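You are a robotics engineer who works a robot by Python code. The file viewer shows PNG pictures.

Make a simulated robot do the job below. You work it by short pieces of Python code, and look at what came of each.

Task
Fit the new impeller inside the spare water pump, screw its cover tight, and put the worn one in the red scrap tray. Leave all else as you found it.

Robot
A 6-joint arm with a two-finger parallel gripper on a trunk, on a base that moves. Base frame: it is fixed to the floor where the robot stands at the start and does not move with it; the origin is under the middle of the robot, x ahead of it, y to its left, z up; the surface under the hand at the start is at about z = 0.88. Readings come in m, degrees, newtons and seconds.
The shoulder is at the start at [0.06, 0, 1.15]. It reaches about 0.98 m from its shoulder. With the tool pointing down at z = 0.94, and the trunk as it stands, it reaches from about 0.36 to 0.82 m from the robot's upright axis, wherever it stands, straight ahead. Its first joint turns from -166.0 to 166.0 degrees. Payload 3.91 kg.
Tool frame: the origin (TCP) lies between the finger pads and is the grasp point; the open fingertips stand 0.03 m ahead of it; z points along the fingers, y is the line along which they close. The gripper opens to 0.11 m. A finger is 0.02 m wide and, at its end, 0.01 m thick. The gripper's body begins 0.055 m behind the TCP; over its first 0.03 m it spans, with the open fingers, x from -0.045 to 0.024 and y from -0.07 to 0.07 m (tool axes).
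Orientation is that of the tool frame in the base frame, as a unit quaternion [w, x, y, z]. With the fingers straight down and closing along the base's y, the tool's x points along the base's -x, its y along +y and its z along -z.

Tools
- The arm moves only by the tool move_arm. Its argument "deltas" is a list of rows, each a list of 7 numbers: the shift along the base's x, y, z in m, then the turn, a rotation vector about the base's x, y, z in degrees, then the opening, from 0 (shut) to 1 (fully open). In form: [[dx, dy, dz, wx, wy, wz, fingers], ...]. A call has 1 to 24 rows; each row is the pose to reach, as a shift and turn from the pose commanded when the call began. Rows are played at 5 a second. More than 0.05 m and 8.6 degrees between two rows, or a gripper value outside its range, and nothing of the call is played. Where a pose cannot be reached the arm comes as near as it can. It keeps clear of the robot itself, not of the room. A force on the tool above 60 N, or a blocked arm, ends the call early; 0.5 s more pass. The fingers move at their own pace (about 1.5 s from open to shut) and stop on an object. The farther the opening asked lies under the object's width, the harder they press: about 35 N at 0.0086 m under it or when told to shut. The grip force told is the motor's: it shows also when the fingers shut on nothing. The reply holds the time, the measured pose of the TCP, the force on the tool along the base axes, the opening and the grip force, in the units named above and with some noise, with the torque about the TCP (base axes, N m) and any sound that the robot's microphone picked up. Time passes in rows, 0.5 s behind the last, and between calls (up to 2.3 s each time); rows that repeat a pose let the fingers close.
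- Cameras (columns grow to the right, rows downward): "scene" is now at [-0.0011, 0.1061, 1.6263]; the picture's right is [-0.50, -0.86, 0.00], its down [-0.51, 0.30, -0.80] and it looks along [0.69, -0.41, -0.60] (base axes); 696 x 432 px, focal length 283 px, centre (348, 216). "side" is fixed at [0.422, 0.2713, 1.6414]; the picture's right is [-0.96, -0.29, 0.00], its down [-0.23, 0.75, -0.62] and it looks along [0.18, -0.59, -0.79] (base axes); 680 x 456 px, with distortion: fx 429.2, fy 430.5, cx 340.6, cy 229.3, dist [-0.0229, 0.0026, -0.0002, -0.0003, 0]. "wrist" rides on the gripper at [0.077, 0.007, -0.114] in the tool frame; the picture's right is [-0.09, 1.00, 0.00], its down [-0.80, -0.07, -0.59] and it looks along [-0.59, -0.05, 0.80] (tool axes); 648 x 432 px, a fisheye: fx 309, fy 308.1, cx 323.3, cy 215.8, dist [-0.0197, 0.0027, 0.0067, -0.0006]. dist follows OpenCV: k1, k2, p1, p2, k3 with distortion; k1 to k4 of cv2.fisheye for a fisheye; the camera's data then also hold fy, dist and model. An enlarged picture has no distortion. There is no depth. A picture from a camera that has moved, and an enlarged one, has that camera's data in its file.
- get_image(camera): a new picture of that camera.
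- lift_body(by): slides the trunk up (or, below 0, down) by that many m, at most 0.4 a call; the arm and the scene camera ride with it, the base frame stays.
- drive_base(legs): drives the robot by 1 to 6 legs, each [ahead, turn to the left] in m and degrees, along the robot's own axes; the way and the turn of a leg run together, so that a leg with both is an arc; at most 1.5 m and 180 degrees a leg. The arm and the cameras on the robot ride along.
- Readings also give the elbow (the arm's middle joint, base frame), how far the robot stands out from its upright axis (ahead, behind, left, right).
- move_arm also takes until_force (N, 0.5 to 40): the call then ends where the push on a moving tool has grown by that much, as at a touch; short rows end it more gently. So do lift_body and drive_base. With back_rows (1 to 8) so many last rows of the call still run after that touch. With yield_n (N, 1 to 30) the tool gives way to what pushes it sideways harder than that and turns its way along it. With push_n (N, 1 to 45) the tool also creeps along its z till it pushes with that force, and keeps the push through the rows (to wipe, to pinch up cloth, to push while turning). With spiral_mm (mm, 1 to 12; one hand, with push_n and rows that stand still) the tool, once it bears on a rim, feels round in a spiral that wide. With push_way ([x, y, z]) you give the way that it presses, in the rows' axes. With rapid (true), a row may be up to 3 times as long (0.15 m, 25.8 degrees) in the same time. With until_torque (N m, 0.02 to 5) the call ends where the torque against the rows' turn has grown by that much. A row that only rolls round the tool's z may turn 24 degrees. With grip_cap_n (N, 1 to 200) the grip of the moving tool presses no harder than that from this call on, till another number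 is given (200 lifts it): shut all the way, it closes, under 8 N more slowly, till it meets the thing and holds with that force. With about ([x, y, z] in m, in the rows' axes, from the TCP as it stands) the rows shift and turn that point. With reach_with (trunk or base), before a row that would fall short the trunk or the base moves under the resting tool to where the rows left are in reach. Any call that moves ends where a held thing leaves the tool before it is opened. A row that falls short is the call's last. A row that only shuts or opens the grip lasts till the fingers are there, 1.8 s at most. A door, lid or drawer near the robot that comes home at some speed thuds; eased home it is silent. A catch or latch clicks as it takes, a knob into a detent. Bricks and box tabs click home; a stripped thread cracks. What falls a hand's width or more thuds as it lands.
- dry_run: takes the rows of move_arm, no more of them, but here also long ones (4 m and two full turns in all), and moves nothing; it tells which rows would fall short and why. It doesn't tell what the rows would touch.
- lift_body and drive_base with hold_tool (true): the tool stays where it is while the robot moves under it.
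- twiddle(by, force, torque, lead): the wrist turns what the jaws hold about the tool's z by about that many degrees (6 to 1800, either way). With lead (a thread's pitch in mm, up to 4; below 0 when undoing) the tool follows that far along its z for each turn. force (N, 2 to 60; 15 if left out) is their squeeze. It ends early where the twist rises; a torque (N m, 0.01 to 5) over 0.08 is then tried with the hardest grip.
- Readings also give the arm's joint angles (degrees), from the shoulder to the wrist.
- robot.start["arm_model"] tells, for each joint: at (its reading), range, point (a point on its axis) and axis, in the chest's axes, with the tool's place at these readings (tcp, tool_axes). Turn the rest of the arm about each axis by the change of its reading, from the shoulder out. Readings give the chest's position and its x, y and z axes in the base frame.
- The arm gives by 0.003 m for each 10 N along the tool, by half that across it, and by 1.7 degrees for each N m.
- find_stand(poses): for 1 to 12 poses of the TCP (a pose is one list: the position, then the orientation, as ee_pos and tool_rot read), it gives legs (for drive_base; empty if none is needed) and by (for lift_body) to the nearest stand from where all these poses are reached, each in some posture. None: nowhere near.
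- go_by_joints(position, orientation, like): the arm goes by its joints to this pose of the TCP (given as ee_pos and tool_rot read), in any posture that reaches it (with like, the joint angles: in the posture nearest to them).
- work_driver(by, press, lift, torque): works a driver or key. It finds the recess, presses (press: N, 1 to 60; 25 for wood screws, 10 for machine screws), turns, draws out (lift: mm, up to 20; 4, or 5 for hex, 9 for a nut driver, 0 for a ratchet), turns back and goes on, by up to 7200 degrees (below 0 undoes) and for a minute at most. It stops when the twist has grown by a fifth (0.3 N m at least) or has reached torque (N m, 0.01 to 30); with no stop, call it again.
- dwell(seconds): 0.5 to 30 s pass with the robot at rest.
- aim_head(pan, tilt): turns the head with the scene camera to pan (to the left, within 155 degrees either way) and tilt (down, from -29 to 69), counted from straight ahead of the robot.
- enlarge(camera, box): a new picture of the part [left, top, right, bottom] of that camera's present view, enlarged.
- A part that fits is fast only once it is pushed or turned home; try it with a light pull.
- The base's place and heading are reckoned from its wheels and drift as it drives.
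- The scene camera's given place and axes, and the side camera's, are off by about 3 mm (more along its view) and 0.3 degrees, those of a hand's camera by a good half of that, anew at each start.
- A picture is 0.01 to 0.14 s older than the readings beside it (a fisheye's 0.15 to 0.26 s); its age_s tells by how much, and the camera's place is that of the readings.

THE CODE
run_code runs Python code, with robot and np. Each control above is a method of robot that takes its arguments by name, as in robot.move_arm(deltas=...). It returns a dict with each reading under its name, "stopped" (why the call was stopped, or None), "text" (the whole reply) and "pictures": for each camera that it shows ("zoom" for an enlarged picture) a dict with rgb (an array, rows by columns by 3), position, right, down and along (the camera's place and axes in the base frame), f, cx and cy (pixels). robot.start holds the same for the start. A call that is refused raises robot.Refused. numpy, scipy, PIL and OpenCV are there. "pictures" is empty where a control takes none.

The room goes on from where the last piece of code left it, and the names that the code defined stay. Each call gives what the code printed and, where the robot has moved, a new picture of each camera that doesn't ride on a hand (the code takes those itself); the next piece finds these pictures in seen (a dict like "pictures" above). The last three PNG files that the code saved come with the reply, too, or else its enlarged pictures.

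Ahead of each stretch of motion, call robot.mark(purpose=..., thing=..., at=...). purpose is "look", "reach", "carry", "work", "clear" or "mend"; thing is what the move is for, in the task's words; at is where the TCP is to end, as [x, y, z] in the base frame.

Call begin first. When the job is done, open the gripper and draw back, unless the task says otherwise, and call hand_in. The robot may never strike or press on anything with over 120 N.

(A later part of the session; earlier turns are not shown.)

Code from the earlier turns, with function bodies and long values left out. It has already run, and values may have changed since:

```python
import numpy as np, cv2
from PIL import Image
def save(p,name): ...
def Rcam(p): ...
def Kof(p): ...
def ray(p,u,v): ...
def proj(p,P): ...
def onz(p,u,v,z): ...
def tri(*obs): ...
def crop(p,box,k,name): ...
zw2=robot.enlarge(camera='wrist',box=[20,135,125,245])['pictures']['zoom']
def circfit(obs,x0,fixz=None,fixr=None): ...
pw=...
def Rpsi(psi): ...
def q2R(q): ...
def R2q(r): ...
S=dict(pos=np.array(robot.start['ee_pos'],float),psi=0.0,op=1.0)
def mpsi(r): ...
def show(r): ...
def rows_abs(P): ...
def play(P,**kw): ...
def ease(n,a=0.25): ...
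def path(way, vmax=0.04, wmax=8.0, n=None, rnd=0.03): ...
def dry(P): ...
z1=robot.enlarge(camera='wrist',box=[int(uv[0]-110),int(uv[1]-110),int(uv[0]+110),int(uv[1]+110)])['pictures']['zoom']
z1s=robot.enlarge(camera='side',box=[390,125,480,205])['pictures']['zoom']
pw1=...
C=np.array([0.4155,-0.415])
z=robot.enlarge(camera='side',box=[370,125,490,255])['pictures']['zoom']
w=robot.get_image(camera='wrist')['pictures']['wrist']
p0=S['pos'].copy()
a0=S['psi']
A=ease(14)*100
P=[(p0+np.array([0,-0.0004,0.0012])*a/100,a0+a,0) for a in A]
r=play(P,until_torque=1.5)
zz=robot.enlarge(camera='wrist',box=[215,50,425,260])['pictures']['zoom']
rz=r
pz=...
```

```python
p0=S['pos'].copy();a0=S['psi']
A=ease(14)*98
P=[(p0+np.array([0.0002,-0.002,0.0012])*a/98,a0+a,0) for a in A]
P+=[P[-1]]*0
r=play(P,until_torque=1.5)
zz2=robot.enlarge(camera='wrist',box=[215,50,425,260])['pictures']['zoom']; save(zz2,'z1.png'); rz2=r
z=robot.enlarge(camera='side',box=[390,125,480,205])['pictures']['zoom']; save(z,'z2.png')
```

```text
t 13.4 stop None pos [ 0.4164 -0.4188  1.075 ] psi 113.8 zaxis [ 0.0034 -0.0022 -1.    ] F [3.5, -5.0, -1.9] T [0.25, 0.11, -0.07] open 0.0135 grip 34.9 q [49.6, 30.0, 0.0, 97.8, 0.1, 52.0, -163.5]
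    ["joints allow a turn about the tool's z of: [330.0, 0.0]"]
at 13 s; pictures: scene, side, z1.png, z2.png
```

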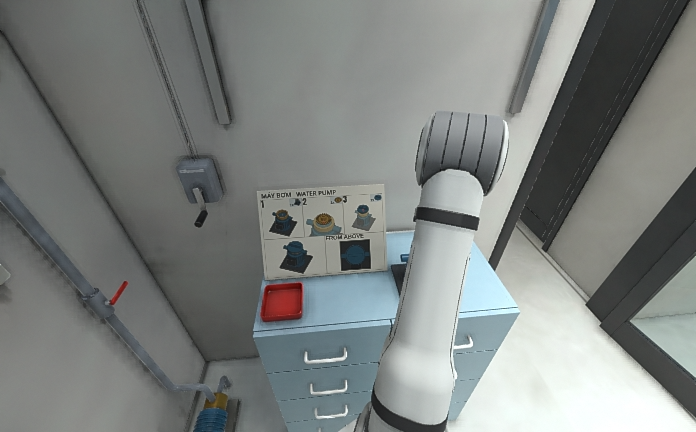

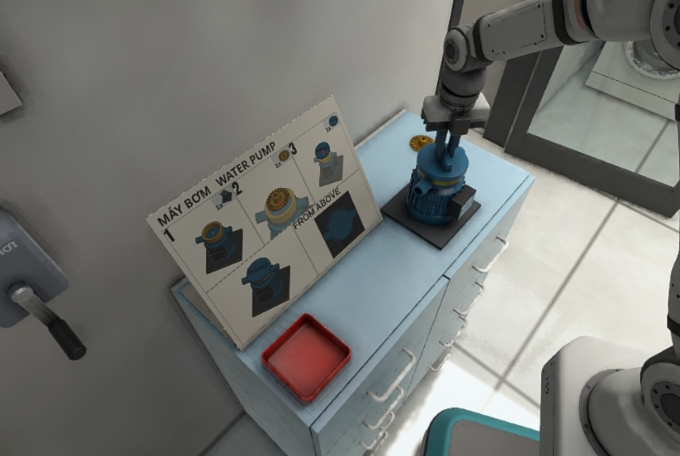

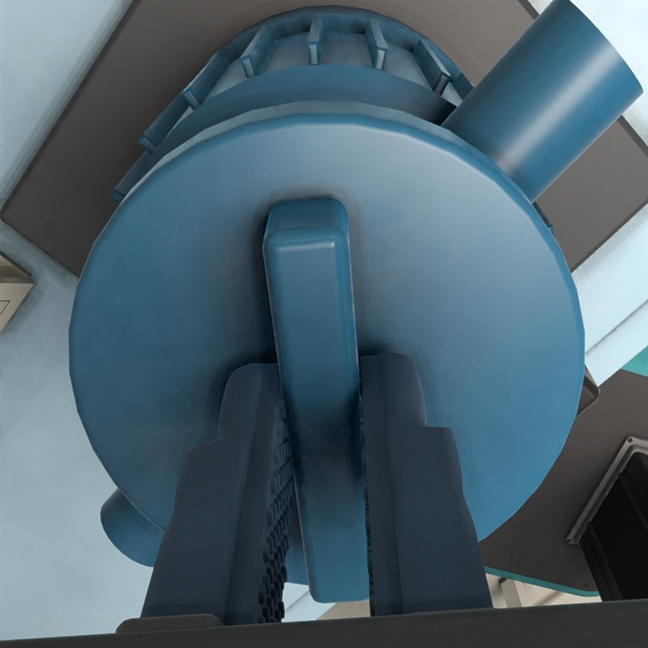

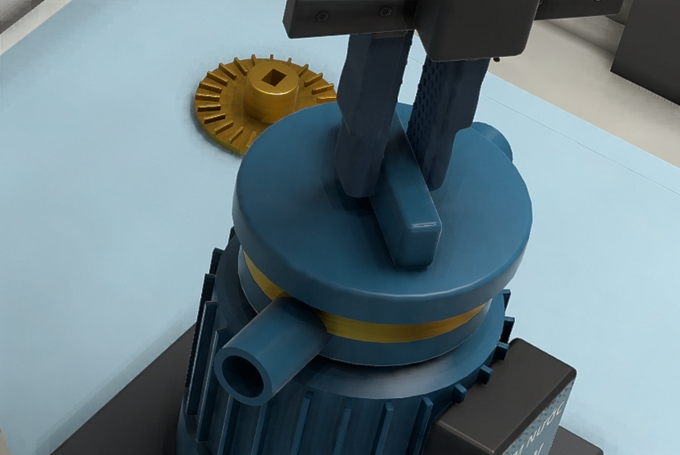

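```python
C=np.array([0.4156,-0.4173])
robot.mark(purpose='reach',thing='pump cover',at=[*C,1.076])
a0=S['psi']; a1=113.8-180
p0=S['pos'].copy()
P=[(p0,a0,0.38),([*C,1.088],a0,0.38),([*C,1.100],a0,0.38)]
P+=[([*C,1.100],a0+(a1-a0)*f,0.38) for f in ease(10,0.2)]
print(np.diff([p[1] for p in P]))
P+=[([*C,1.090],a1,0.35),([*C,1.080],a1,0.3),([*C,1.0765],a1,0.28)]
r=play(P)
r=play([([*C,1.0765],a1,0.0)])
```

```text
[  0.       0.      -8.4395 -18.5142 -21.0988 -21.0988 -21.0988 -21.0988
 -21.0988 -21.0988 -18.5142  -8.4395]
t 18.7 stop None pos [ 0.4153 -0.4162  1.0752] psi -66.3 zaxis [-0.0005 -0.0044 -1.    ] F [-0.3, -0.4, 0.4] T [0.0, -0.03, 0.0] open 0.0305 grip 0.0 q [49.4, 29.8, 0.0, 98.0, -0.2, 52.0, 17.2]
    ["joints allow a turn about the tool's z of: [150.0, -190.0]"]
t 19.2 stop None pos [ 0.4153 -0.4163  1.0751] psi -66.1 zaxis [-0.0016 -0.0061 -1.    ] F [-0.8, 0.7, -0.4] T [-0.07, -0.03, -0.06] open 0.0137 grip 35.4 q [49.4, 29.9, 0.0, 98.0, -0.3, 52.0, 16.7]
    ['mean force: [-0.35, -0.12, 0.23]', "joints allow a turn about the tool's z of: [150.0, -190.0]"]
at 19 s; pictures: scene, side
```

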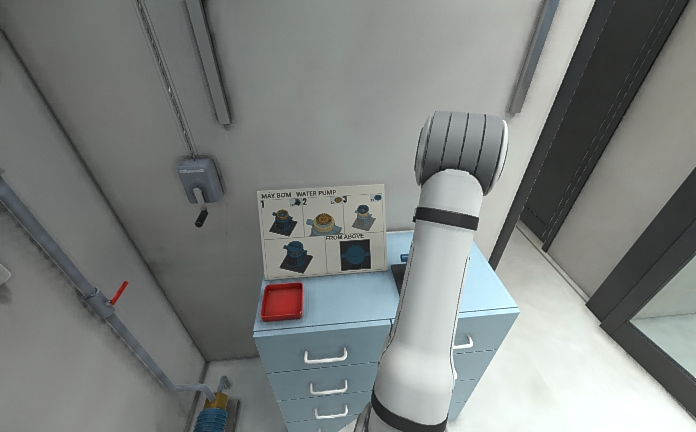

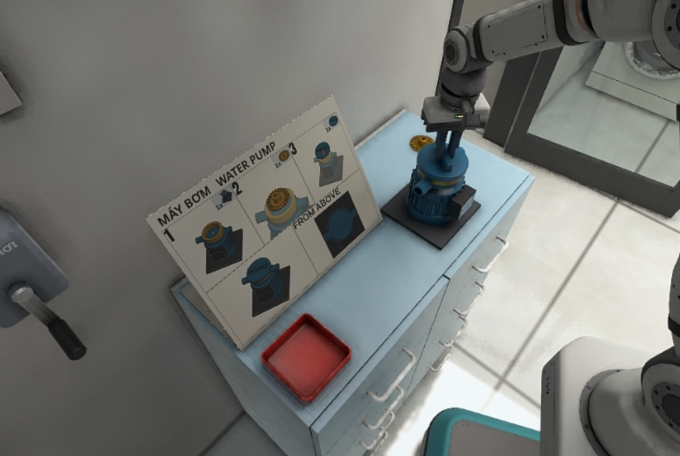

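```python
robot.mark(purpose='work',thing='pump cover',at=[*C,1.081])
p0=S['pos'].copy();a0=S['psi']
A=ease(14)*98
P=[(p0+np.array([0,0,0.004])*a/98,a0+a,0) for a in A]
r=play(P,until_torque=1.5)
z=robot.enlarge(camera='side',box=[390,125,480,205])['pictures']['zoom']; save(z,'z2.png')
```

```text
t 22.4 stop None pos [ 0.4159 -0.4162  1.0751] psi 32.0 zaxis [ 0.0019  0.0006 -1.    ] F [-3.6, -0.4, -9.6] T [0.02, 0.05, 0.0] open 0.0136 grip 35.4 q [49.6, 29.8, 0.0, 98.0, 0.1, 52.1, -81.7]
    ["joints allow a turn about the tool's z of: [250.0, -90.0]"]
at 22 s; pictures: scene, side, z2.png
```

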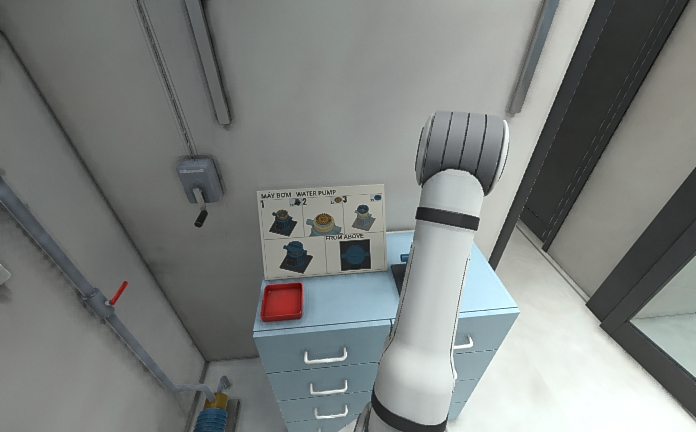

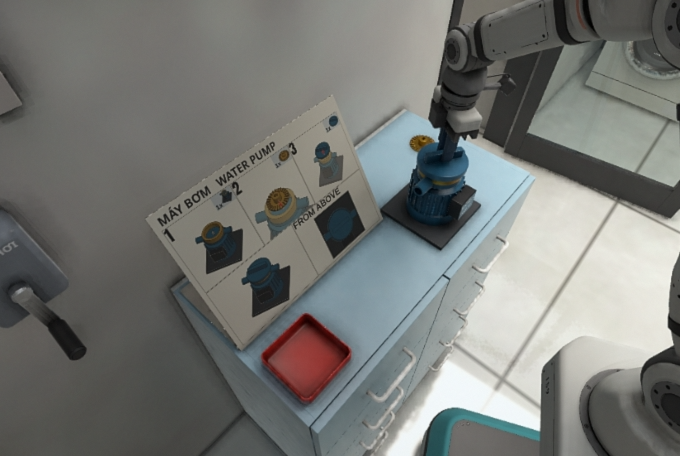

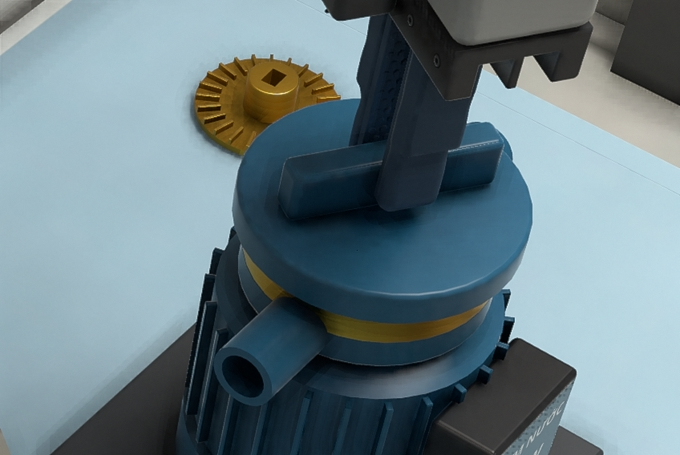

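```python
p0=S['pos'].copy();a0=S['psi']
A=ease(12)*83
P=[(p0+np.array([0,0,0.0003])*a/83,a0+a,0) for a in A]
r=play(P,until_torque=1.5)
z=robot.enlarge(camera='side',box=[390,125,480,205])['pictures']['zoom']; save(z,'z2.png')
```

```text
t 25.1 stop None pos [ 0.4163 -0.4189  1.0759] psi 115.0 zaxis [-0.0023  0.0038 -1.    ] F [0.0, -4.3, -9.1] T [0.17, 0.1, -0.07] open 0.0136 grip 35.1 q [49.6, 29.8, 0.0, 97.8, 0.0, 52.4, -164.5]
    ["joints allow a turn about the tool's z of: [330.0, 0.0]"]
at 25 s; pictures: scene, side, z2.png
```

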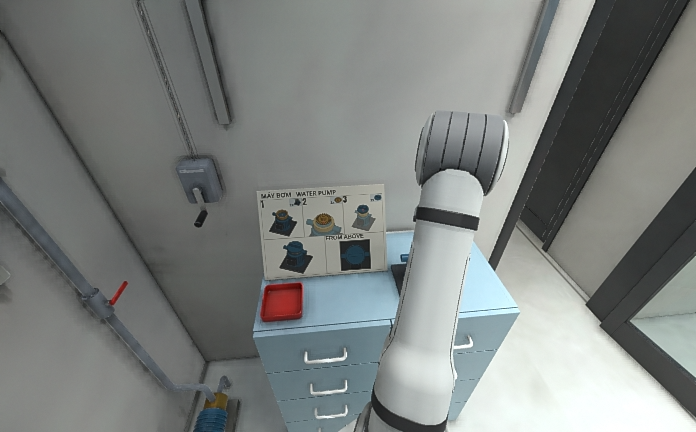

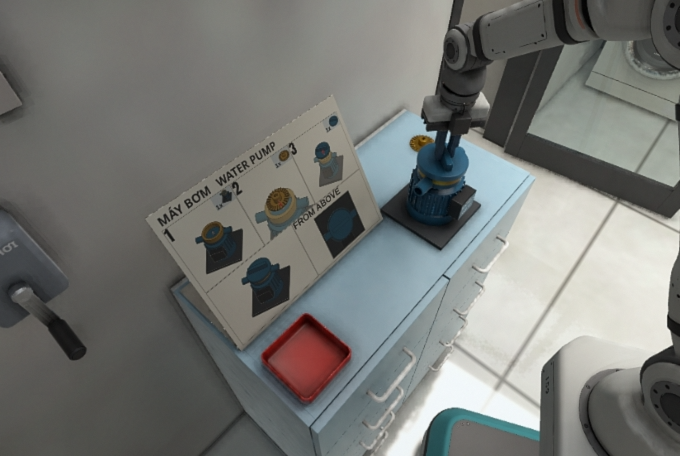

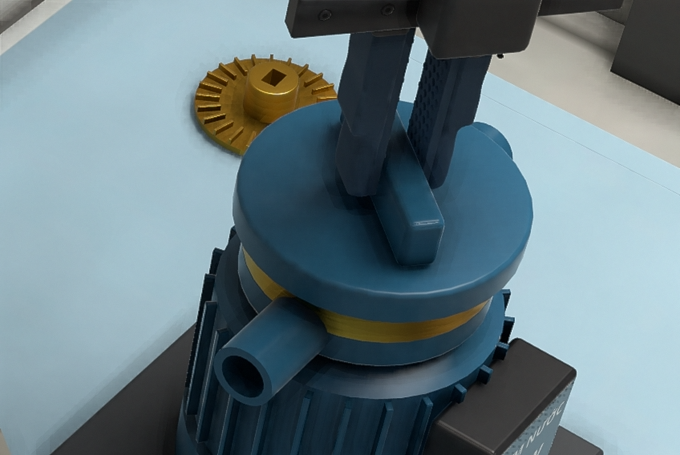

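```python
def regrip(a1,zg,zc=1.101):
    a0=S['psi']; p0=S['pos'].copy()
    P=[(p0,a0,0.38),([*C,(zc+zg)/2],a0,0.38),([*C,zc],a0,0.38)]
    n=max(4,int(np.ceil(abs(a1-a0)/18.1)))
    P+=[([*C,zc],a0+(a1-a0)*f,0.38) for f in ease(n,0.2)]
    P+=[([*C,zg+0.013],a1,0.35),([*C,zg+0.004],a1,0.3),([*C,zg],a1,0.26),([*C,zg],a1,0.0)]
    return play(P)
C=np.array([0.4158,-0.4175])
robot.mark(purpose='reach',thing='pump cover',at=[*C,1.077])
r=regrip(-65,1.0775)
robot.mark(purpose='work',thing='pump cover',at=[*C,1.081])
p0=S['pos'].copy();a0=S['psi']
A=ease(13)*90
P=[(p0+np.array([0,0,0.0035])*min(1,a/50),a0+a,0) for a in A]
r=play(P,until_torque=1.5)
z=robot.enlarge(camera='side',box=[390,125,480,205])['pictures']['zoom']; save(z,'z2.png')
```

```text
t 29.9 stop None pos [ 0.4159 -0.4167  1.0763] psi -65.1 zaxis [ 0.  0. -1.] F [0.5, 1.3, -0.2] T [-0.04, -0.15, 0.03] open 0.0136 grip 35.1 q [49.6, 30.0, 0.0, 97.7, 0.1, 52.6, 15.5]
    ["joints allow a turn about the tool's z of: [150.0, -180.0]"]
t 32.8 stop None pos [ 0.4161 -0.4182  1.0776] psi 24.8 zaxis [-0.0059 -0.0013 -1.    ] F [-1.3, 1.8, -10.1] T [-0.01, 0.04, -0.06] open 0.0136 grip 35.1 q [49.5, 29.9, 0.0, 97.7, -0.3, 52.6, -74.2]
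    ["joints allow a turn about the tool's z of: [240.0, -90.0]"]
at 33 s; pictures: scene, side, z2.png
```

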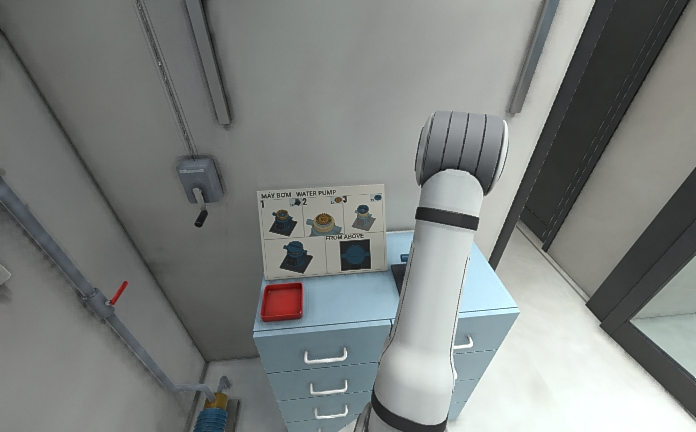

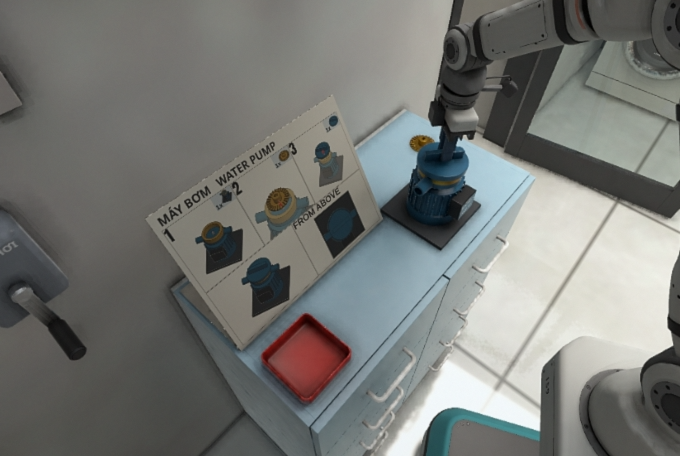

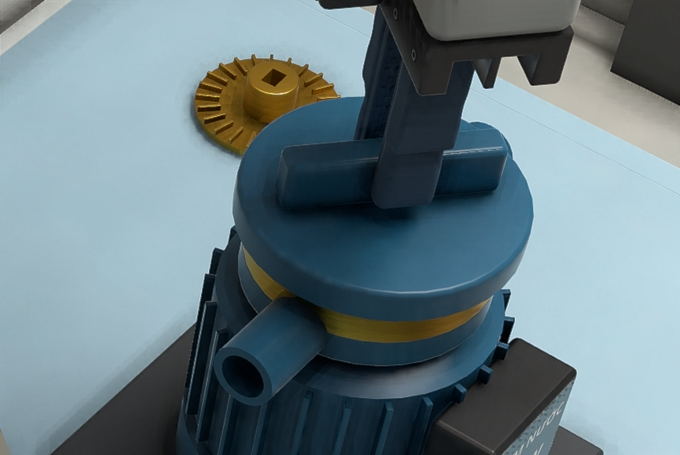

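```python
p0=S['pos'].copy();a0=S['psi']
A=ease(13)*90
P=[(p0+np.array([0,0,0.0005])*a/90,a0+a,0) for a in A]
r=play(P,until_torque=1.5)
z=robot.enlarge(camera='side',box=[390,125,480,205])['pictures']['zoom']; save(z,'z2.png')
```

```text
t 35.6 stop None pos [ 0.4161 -0.4179  1.0778] psi 114.7 zaxis [ 0.0006 -0.0028 -1.    ] F [1.3, -1.1, -7.0] T [-0.17, -0.18, -0.08] open 0.0136 grip 35.3 q [49.5, 29.7, 0.0, 97.8, -0.2, 52.2, -164.2]
    ["joints allow a turn about the tool's z of: [330.0, 0.0]"]
at 36 s; pictures: scene, side, z2.png
```

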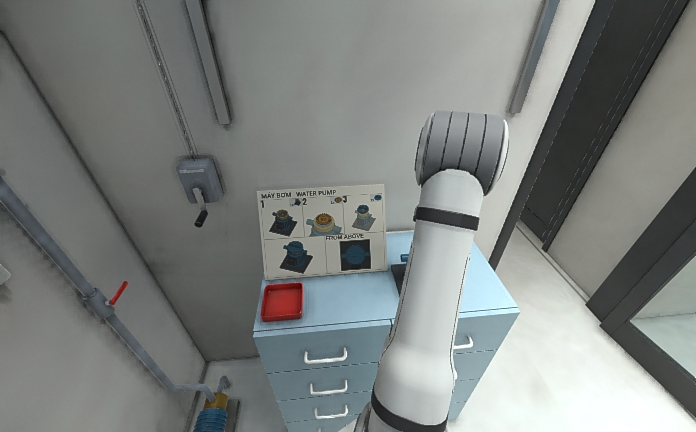

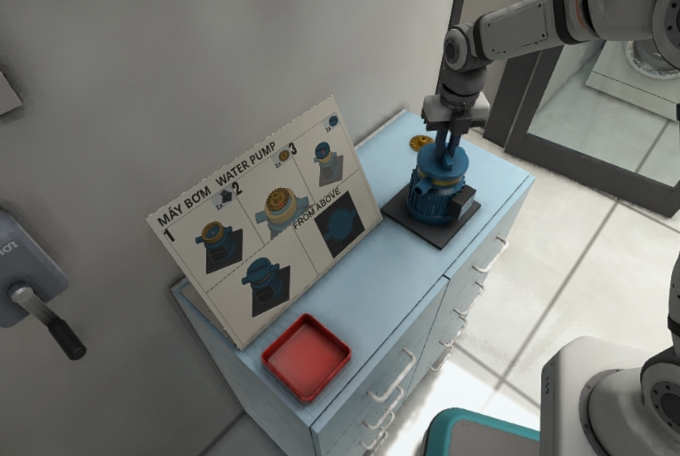

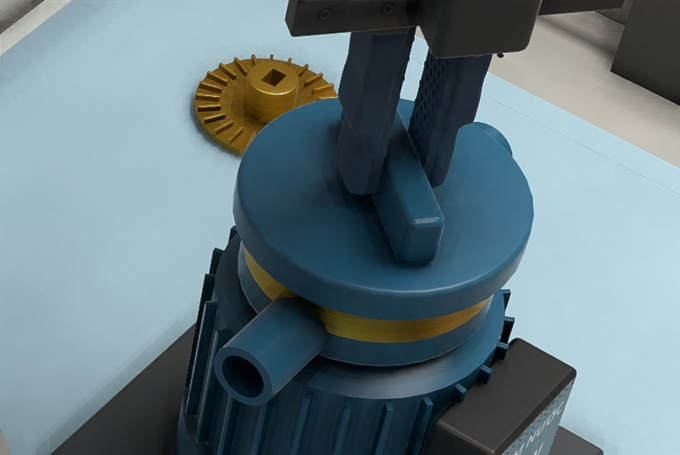

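```python
zA=z
p0=S['pos'].copy();a0=S['psi']
P=[(p0+np.array([0,0,d]),a0,0) for d in (0.001,0.002,0.003,0.004)]
r=play(P,until_force=6)
z=robot.enlarge(camera='side',box=[390,125,480,205])['pictures']['zoom']; save(z,'z2.png')
```

```text
t 36.8 stop stopped in row 3: the force on the tool changed by as much as was asked; the commanded pose now lies on the row's line, as far along as the tool got pos [ 0.416  -0.4179  1.0778] psi 114.7 zaxis [ 0.0006 -0.0028 -1.    ] F [1.8, -0.8, -2.4] T [-0.09, -0.14, 0.1] open 0.0136 grip 35.7 q [49.5, 29.8, 0.0, 97.8, -0.2, 52.2, -164.3]
    ["joints allow a turn about the tool's z of: [330.0, 0.0]", "stopped in row 3: the force on the tool changed by as much as was asked; the commanded pose now lies on the row's line, as far along as the tool got"]
at 37 s; pictures: scene, side, z2.png
```

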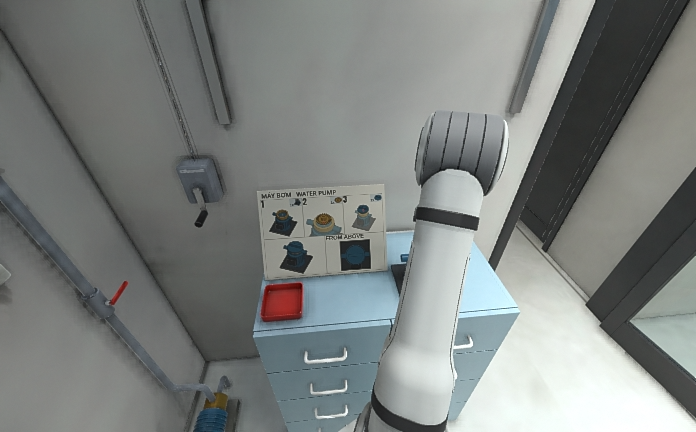

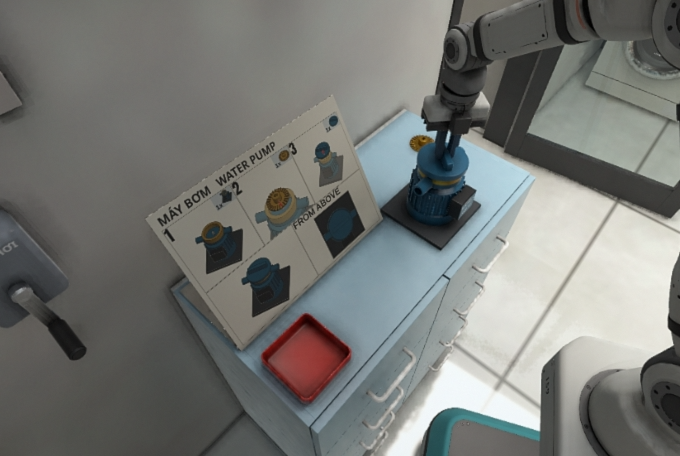

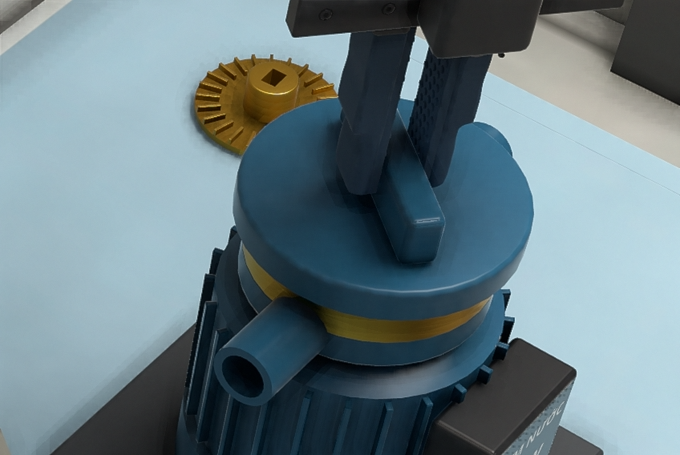

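```python
S.update(pos=np.array([0.4158,-0.4175,1.0795]),psi=115.0)
robot.mark(purpose='reach',thing='pump cover',at=[*C,1.078])
r=regrip(-65.2,1.0785,zc=1.102)
robot.mark(purpose='work',thing='pump cover',at=[*C,1.082])
p0=S['pos'].copy();a0=S['psi']
A=ease(13)*90
P=[(p0+np.array([0,0,0.0035])*min(1,a/40),a0+a,0) for a in A]
r=play(P,until_torque=1.5)
z=robot.enlarge(camera='side',box=[390,125,480,205])['pictures']['zoom']; save(z,'z2.png')
```

```text
t 41.2 stop None pos [ 0.415  -0.416   1.0784] psi -65.5 zaxis [-0.0017  0.0011 -1.    ] F [-1.1, 0.0, -0.2] T [-0.13, 0.01, -0.07] open 0.0137 grip 35.1 q [49.5, 29.8, 0.0, 97.8, 0.0, 52.4, 15.8]
    ["joints allow a turn about the tool's z of: [150.0, -180.0]"]
t 44.2 stop None pos [ 0.4152 -0.4171  1.0777] psi 24.7 zaxis [-0.002  -0.0004 -1.    ] F [-3.5, 0.7, -9.9] T [-0.02, -0.23, -0.06] open 0.0136 grip 35.0 q [49.5, 29.7, 0.0, 97.7, -0.1, 52.7, -74.3]
    ["joints allow a turn about the tool's z of: [240.0, -90.0]"]
at 44 s; pictures: scene, side, z2.png
```

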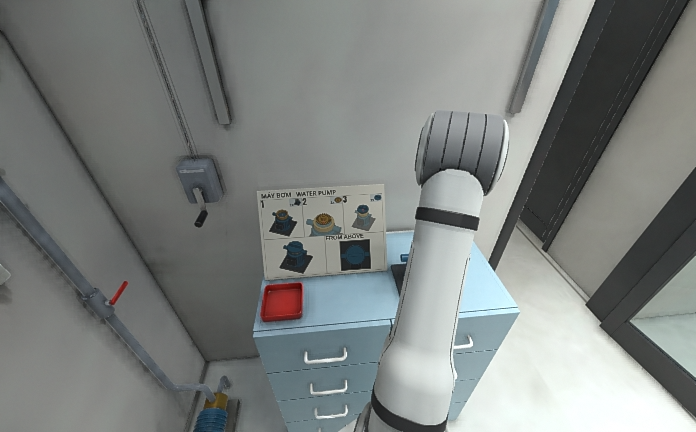

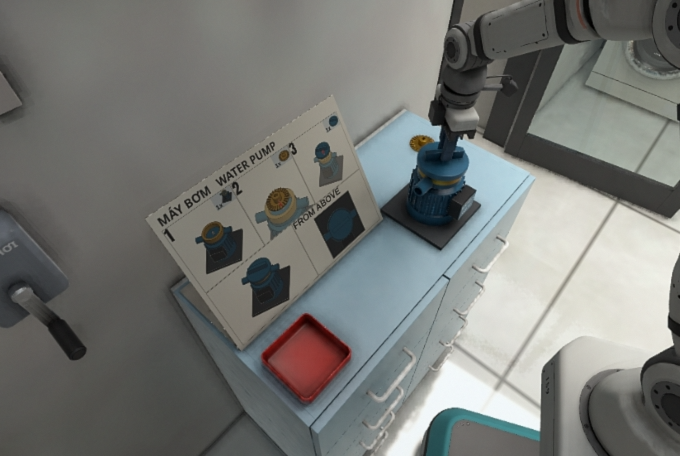

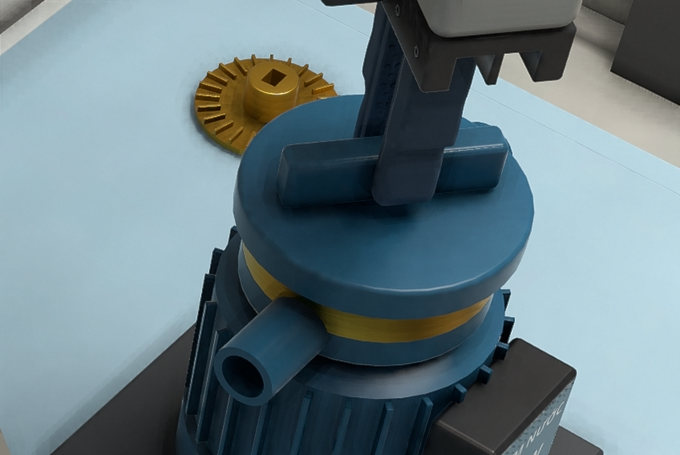

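```python
zB=z
p0=S['pos'].copy();a0=S['psi']
A=ease(13)*90
P=[(p0+np.array([0,0,0.0005])*a/90,a0+a,0) for a in A]
r=play(P,until_torque=1.5)
z=robot.enlarge(camera='side',box=[390,125,480,205])['pictures']['zoom']; save(z,'z2.png')
```

```text
t 47.1 stop None pos [ 0.4168 -0.4175  1.0796] psi 114.5 zaxis [-0.0022 -0.0034 -1.    ] F [-0.6, 0.3, -8.5] T [-0.11, -0.13, -0.03] open 0.0136 grip 35.1 q [49.5, 29.7, 0.0, 97.6, -0.2, 52.6, -163.9]
    ["joints allow a turn about the tool's z of: [330.0, 0.0]"]
at 47 s; pictures: scene, side, z2.png
```

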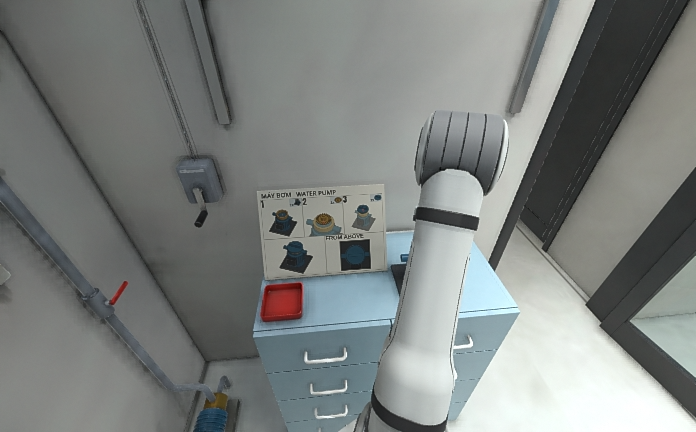

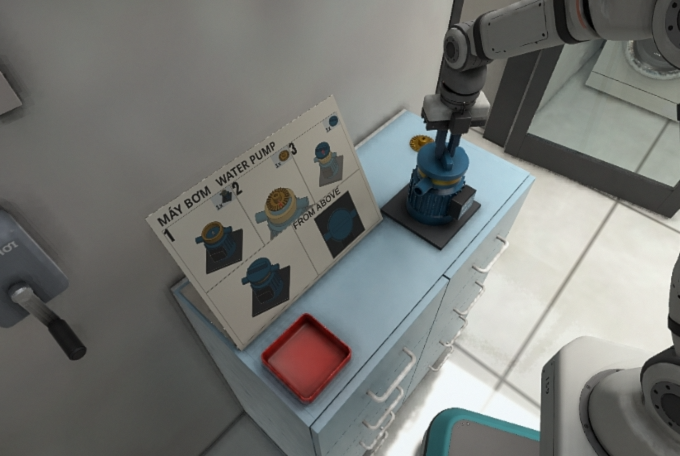

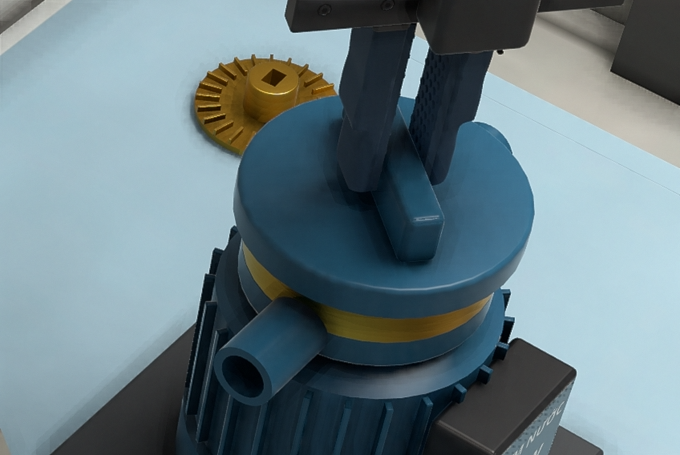

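```python
zC=z
def edge(p,cols=(385,415)):
    im=np.asarray(p['rgb']).astype(float)
    y=(im[:,cols[0]:cols[1],0]-im[:,cols[0]:cols[1],2]).mean(1)
    seg=y[305:332]; th=(seg.min()+seg.max())/2; i=np.argmax(seg>th)
    return 305+i-1+(th-seg[i-1])/(seg[i]-seg[i-1])
e=[edge(p) for p in (z1s,zA,zB,zC)];print(e)
mmpx=1/np.linalg.norm(proj(z1s,[0.405,-0.365,1.026])[0]-proj(z1s,[0.405,-0.365,1.025])[0]);print(mmpx,[(e[0]-x)*mmpx for x in e])
```

```text
[np.float64(326.5533126293996), np.float64(319.9496208017335), np.float64(318.98114285714286), np.float64(318.0541294642857)]
0.48268965738608094 [np.float64(0.0), np.float64(3.1875337457794246), np.float64(3.6550080330398527), np.float64(4.102467810030371)]
at 47 s; pictures: none, as the robot has not moved
```

```python
def unscrew(zg):
    robot.mark(purpose='reach',thing='pump cover',at=[*C,zg])
    r=regrip(-65.2,zg,zc=zg+0.0235)
    robot.mark(purpose='work',thing='pump cover',at=[*C,zg+0.004])
    p0=S['pos'].copy();a0=S['psi']
    P=[(p0+np.array([0,0,d]),a0+a,0) for d,a in ((0.001,4),(0.0025,11),(0.004,19))]
    P+=[(p0+np.array([0,0,0.004]),a0+a,0) for a in (31,46,62,78,94,110,126,142,157,169,176,180)]
    return play(P,until_torque=1.5)
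r=unscrew(1.0795)
z=robot.enlarge(camera='side',box=[390,125,480,205])['pictures']['zoom']; save(z,'z2.png'); print((e[0]-edge(z))*mmpx)
```

```text
t 52.2 stop None pos [ 0.4168 -0.4175  1.0799] psi -65.3 zaxis [-0.0038 -0.0023 -1.    ] F [1.7, 0.6, -0.4] T [0.02, -0.09, 0.0] open 0.0136 grip 34.6 q [49.5, 29.8, 0.0, 97.5, -0.1, 52.7, 15.7]
    ["joints allow a turn about the tool's z of: [150.0, -180.0]"]
t 55.6 stop None pos [ 0.4155 -0.4171  1.0805] psi 115.1 zaxis [ 0. -0. -1.] F [-2.2, 1.7, -8.6] T [0.1, -0.13, -0.06] open 0.0136 grip 35.1 q [49.5, 29.6, 0.0, 97.7, 0.0, 52.8, -164.5]
    ["joints allow a turn about the tool's z of: [330.0, 0.0]"]
5.134114313092561
at 56 s; pictures: scene, side, z2.png
```

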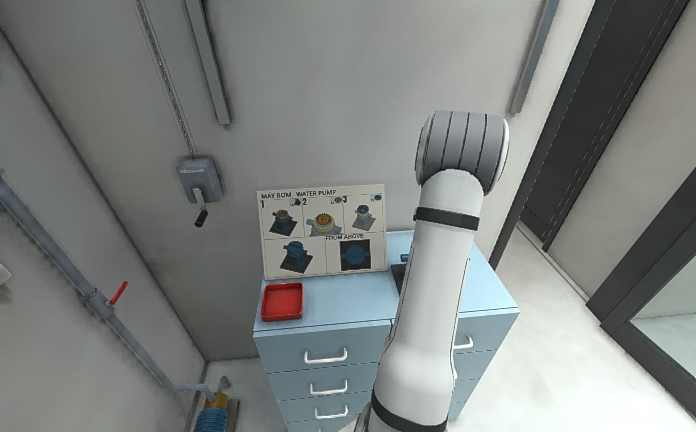

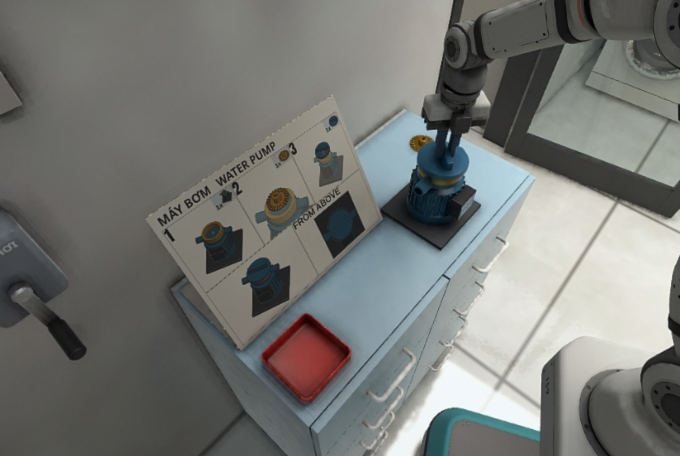

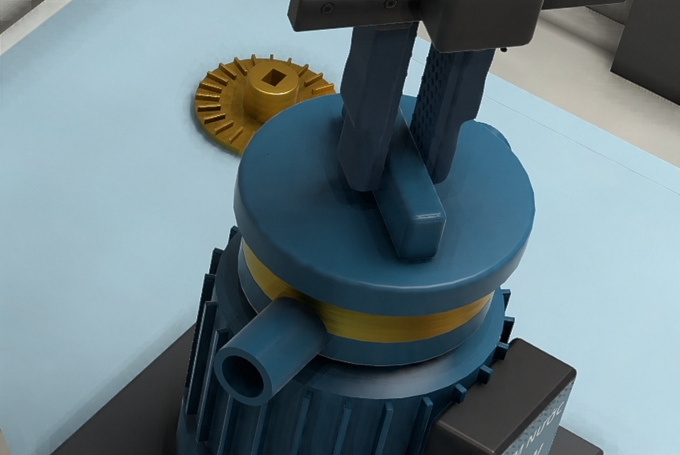

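```python
r=unscrew(1.0805)
z=robot.enlarge(camera='side',box=[390,125,480,205])['pictures']['zoom']; save(z,'z2.png'); print((e[0]-edge(z))*mmpx)
```

```text
t 61.1 stop None pos [ 0.4158 -0.4174  1.0801] psi -65.3 zaxis [-0.0055 -0.0012 -1.    ] F [-0.9, -0.8, 0.3] T [-0.01, -0.02, 0.05] open 0.0136 grip 35.0 q [49.4, 29.7, 0.0, 97.5, -0.4, 52.9, 16.3]
    ["joints allow a turn about the tool's z of: [150.0, -180.0]"]
t 64.5 stop None pos [ 0.4155 -0.4171  1.0832] psi 115.1 zaxis [-0.0011 -0.0017 -1.    ] F [0.1, -0.1, -2.5] T [-0.02, 0.01, -0.02] open 0.0136 grip 34.9 q [49.5, 29.3, 0.0, 97.7, -0.1, 52.9, -164.5]
    ["joints allow a turn about the tool's z of: [330.0, 0.0]"]
6.844177548624026
at 65 s; pictures: scene, side, z2.png
```

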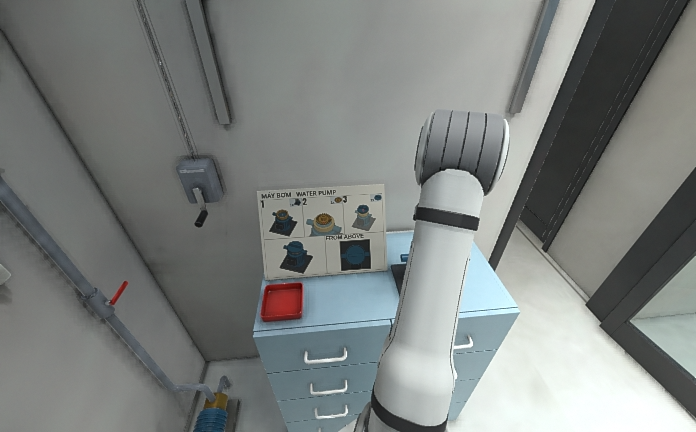

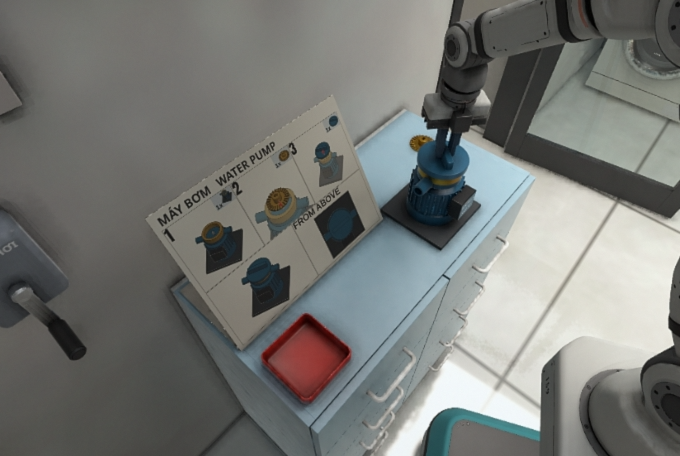

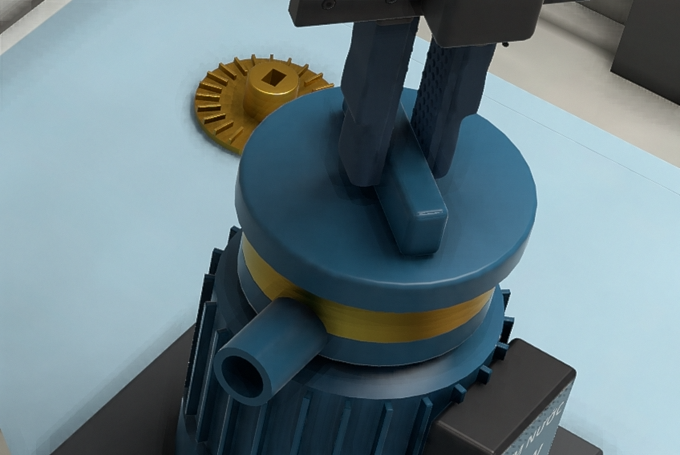

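```python
zfree=z; rfree=r
zzc=robot.enlarge(camera='wrist',box=[215,50,425,260])['pictures']['zoom']
K=np.array([0.463,-0.189])
robot.mark(purpose='carry',thing='pump cover',at=[*K,0.93])
p0=S['pos'].copy();a0=S['psi']
r=play([(p0+np.array([0,0,d]),a0,0) for d in (0.003,0.008,0.014)],until_force=8)
if not r['stopped']:
    P=path([([*C,1.135],a0,0),([0.448,-0.26,1.125],a0,0),([*K,1.06],a0,0),([*K,0.955],a0,0)],rnd=0.035,vmax=0.038);print(len(P))
    r=play(P)
    zo=robot.enlarge(camera='side',box=[410,135,470,180])['pictures']['zoom']; save(zo,'z2.png')
    z=robot.enlarge(camera='side',box=[320,200,440,320])['pictures']['zoom']; save(z,'z1.png')
```

```text
t 65.7 stop None pos [ 0.4168 -0.418   1.1001] psi 115.0 zaxis [-0.0011 -0.0017 -1.    ] F [-0.3, -0.1, -0.2] T [0.0, 0.01, -0.01] open 0.0108 grip 0.1 q [49.5, 28.2, 0.0, 96.5, -0.1, 55.1, -164.4]
    ["joints allow a turn about the tool's z of: [330.0, 0.0]"]
12
t 66.8 stop stopped in row 4: the held thing left the tool; the commanded pose is now the measured one pos [ 0.416  -0.409   1.1246] psi 114.9 zaxis [-0.0028 -0.0006 -1.    ] F [0.4, -0.6, 0.1] T [-0.04, -0.04, 0.01] open 0.0001 grip 27.4 q [48.9, 25.9, 0.0, 96.0, -0.1, 58.1, -163.7]
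    ["joints allow a turn about the tool's z of: [330.0, 0.0]", 'stopped in row 4: the held thing left the tool; the commanded pose is now the measured one']
at 67 s; pictures: scene, side, z2.png, z1.png
```

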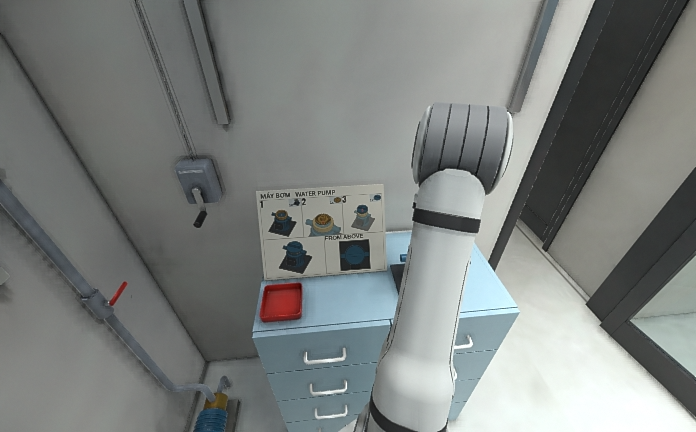

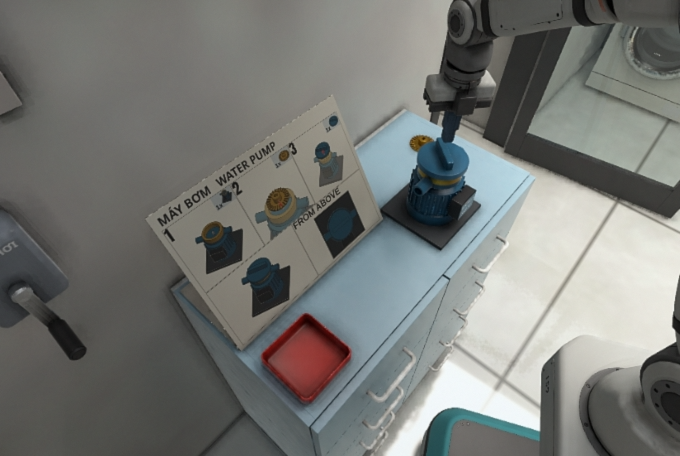

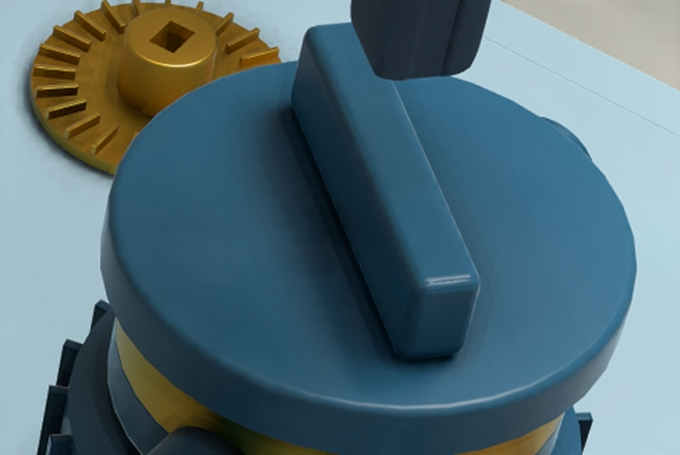

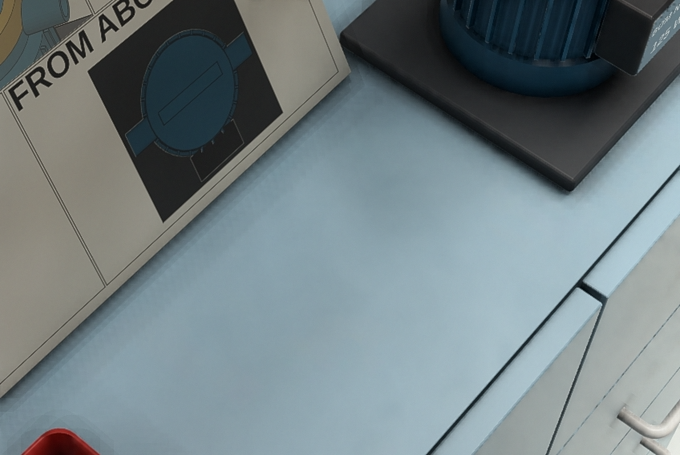

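```python
zD=robot.enlarge(camera='side',box=[390,125,480,205])['pictures']['zoom']; save(zD,'z2.png'); print((e[0]-edge(zD))*mmpx)
a=np.asarray(zfree['rgb']);b=np.asarray(zD['rgb']);c=np.asarray(zC['rgb'])
Image.fromarray(np.hstack([c[60:380,210:560],a[60:380,210:560],b[60:380,210:560]])).save('z1.png')
w=robot.get_image(camera='wrist')['pictures']['wrist']
uv=proj(w,[*C,1.05])[0]
zE=robot.enlarge(camera='wrist',box=[int(uv[0]-100),int(uv[1]-100),int(uv[0]+100),int(uv[1]+100)])['pictures']['zoom']; save(zE,'w.png')
```

```text
5.660146939339435
at 67 s; pictures: z2.png, z1.png, w.png
```

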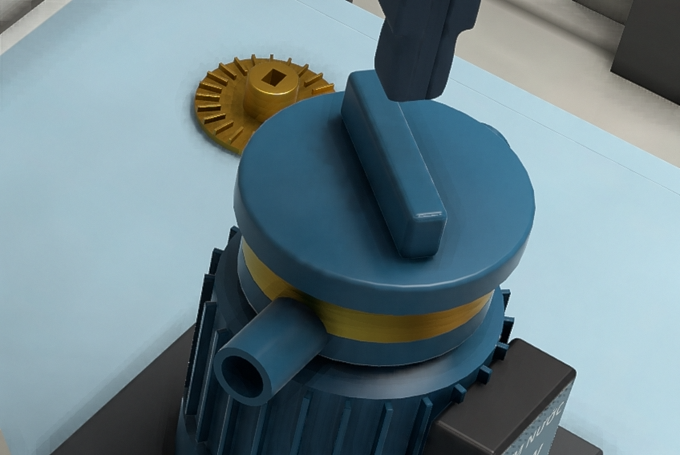

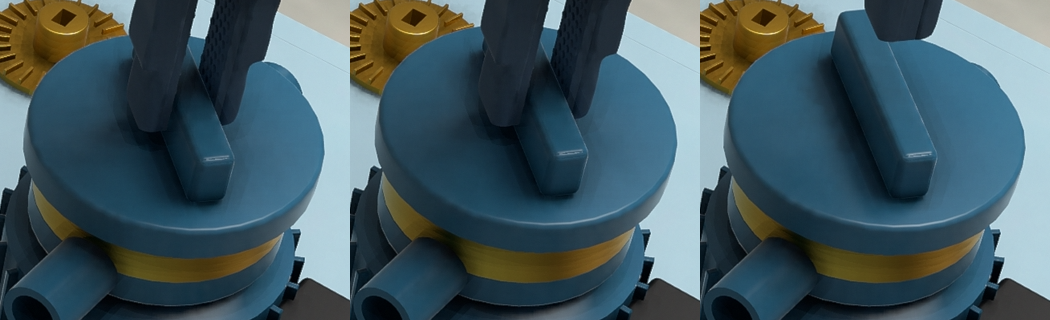

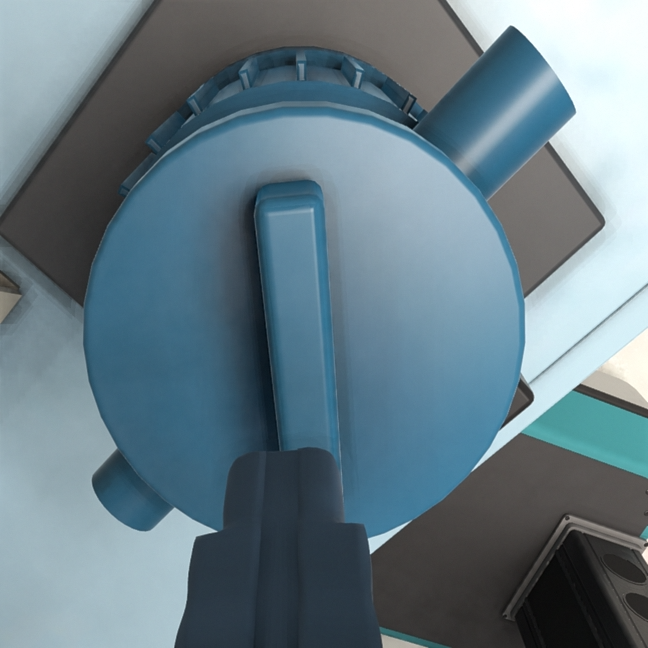

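```python
pE=[(85,340),(95,265),(135,190),(200,135),(295,113),(380,126),(450,168),(505,240),(524,320),(510,395),(470,468),(410,520),(220,530),(160,497),(105,425)]
print(circfit([(zE,pE)],[0.41,-0.42,1.05,0.045],fixz=1.0456))
B=np.array([onz(zE,u,v,1.0656) for u,v in [(256,210),(324,208),(339,450),(279,450)]]); d=(B[0]+B[1]-B[2]-B[3])/2;print(np.degrees(np.arctan2(d[1],d[0])))
robot.mark(purpose='mend',thing='pump cover',at=[*C,1.078])
a0=115.0
P=[([0.416,-0.413,1.121],a0,0.36),([*C,1.112],a0,0.36),([*C,1.100],a0,0.36),([*C,1.089],a0,0.33),([*C,1.081],a0,0.3),([*C,1.078],a0,0.26),([*C,1.078],a0,0)]
r=play(P)
z=robot.enlarge(camera='side',box=[390,125,480,205])['pictures']['zoom']; save(z,'z2.png')
```

```text
(array([ 0.4194, -0.4171,  1.0131,  0.0519]), np.float64(0.0004956685556855994), np.float64(0.0003044079067812526))
-65.4894410433525
t 68.8 stop None pos [ 0.4161 -0.4183  1.078 ] psi 114.9 zaxis [ 0.0017 -0.0011 -1.    ] F [-4.0, -2.4, 1.6] T [0.04, 0.15, 0.04] open 0.0136 grip 35.1 q [49.5, 29.9, 0.0, 97.5, -0.1, 52.4, -164.4]
    ["joints allow a turn about the tool's z of: [330.0, 0.0]"]
at 69 s; pictures: scene, side, z2.png
```

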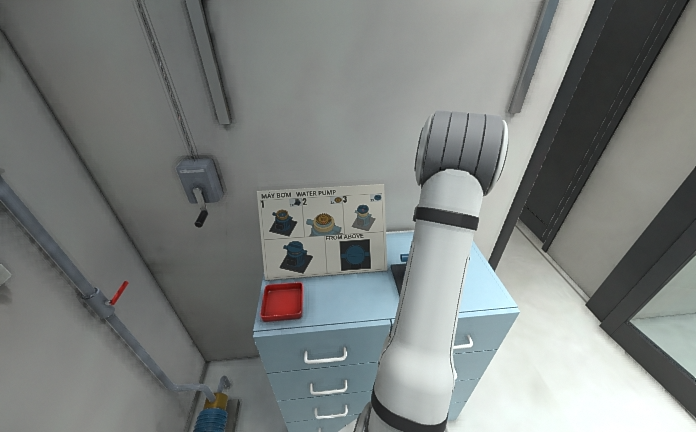

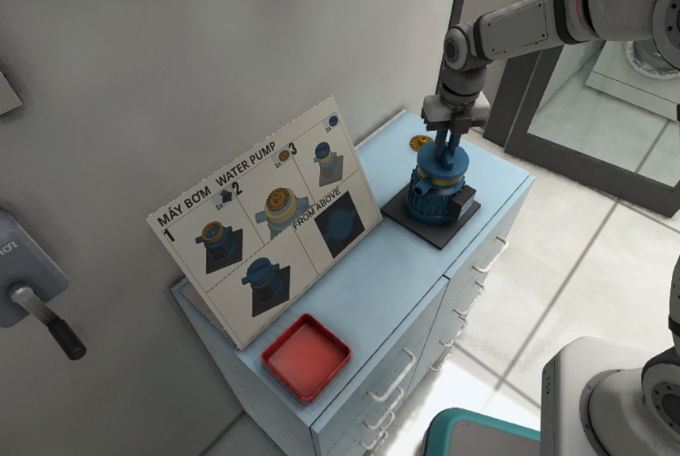

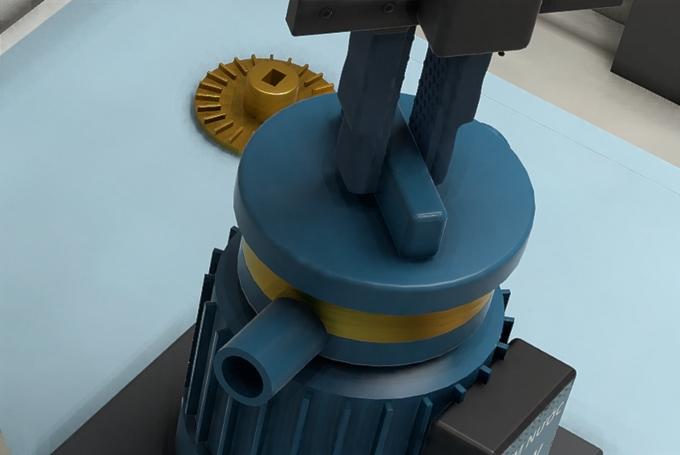

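```python
p0=S['pos'].copy();a0=S['psi']
r=play([(p0+np.array([-0.0007*min(1,d/0.002),-0.0003*min(1,d/0.002),d]),a0,0) for d in (0.001,0.002,0.0035,0.005,0.007)],until_force=10)
z=robot.enlarge(camera='side',box=[390,125,480,205])['pictures']['zoom']; save(z,'z2.png')
```

```text
t 70.4 stop stopped in row 5: the force on the tool changed by as much as was asked; the commanded pose now lies on the row's line, as far along as the tool got pos [ 0.4163 -0.4185  1.078 ] psi 114.9 zaxis [ 0.0017 -0.0011 -1.    ] F [0.7, -0.1, -0.1] T [0.03, 0.03, 0.04] open 0.0136 grip 35.3 q [49.5, 29.9, 0.0, 97.5, 0.0, 52.4, -164.5]
    ["joints allow a turn about the tool's z of: [330.0, 0.0]", "stopped in row 5: the force on the tool changed by as much as was asked; the commanded pose now lies on the row's line, as far along as the tool got"]
at 70 s; pictures: scene, side, z2.png
```

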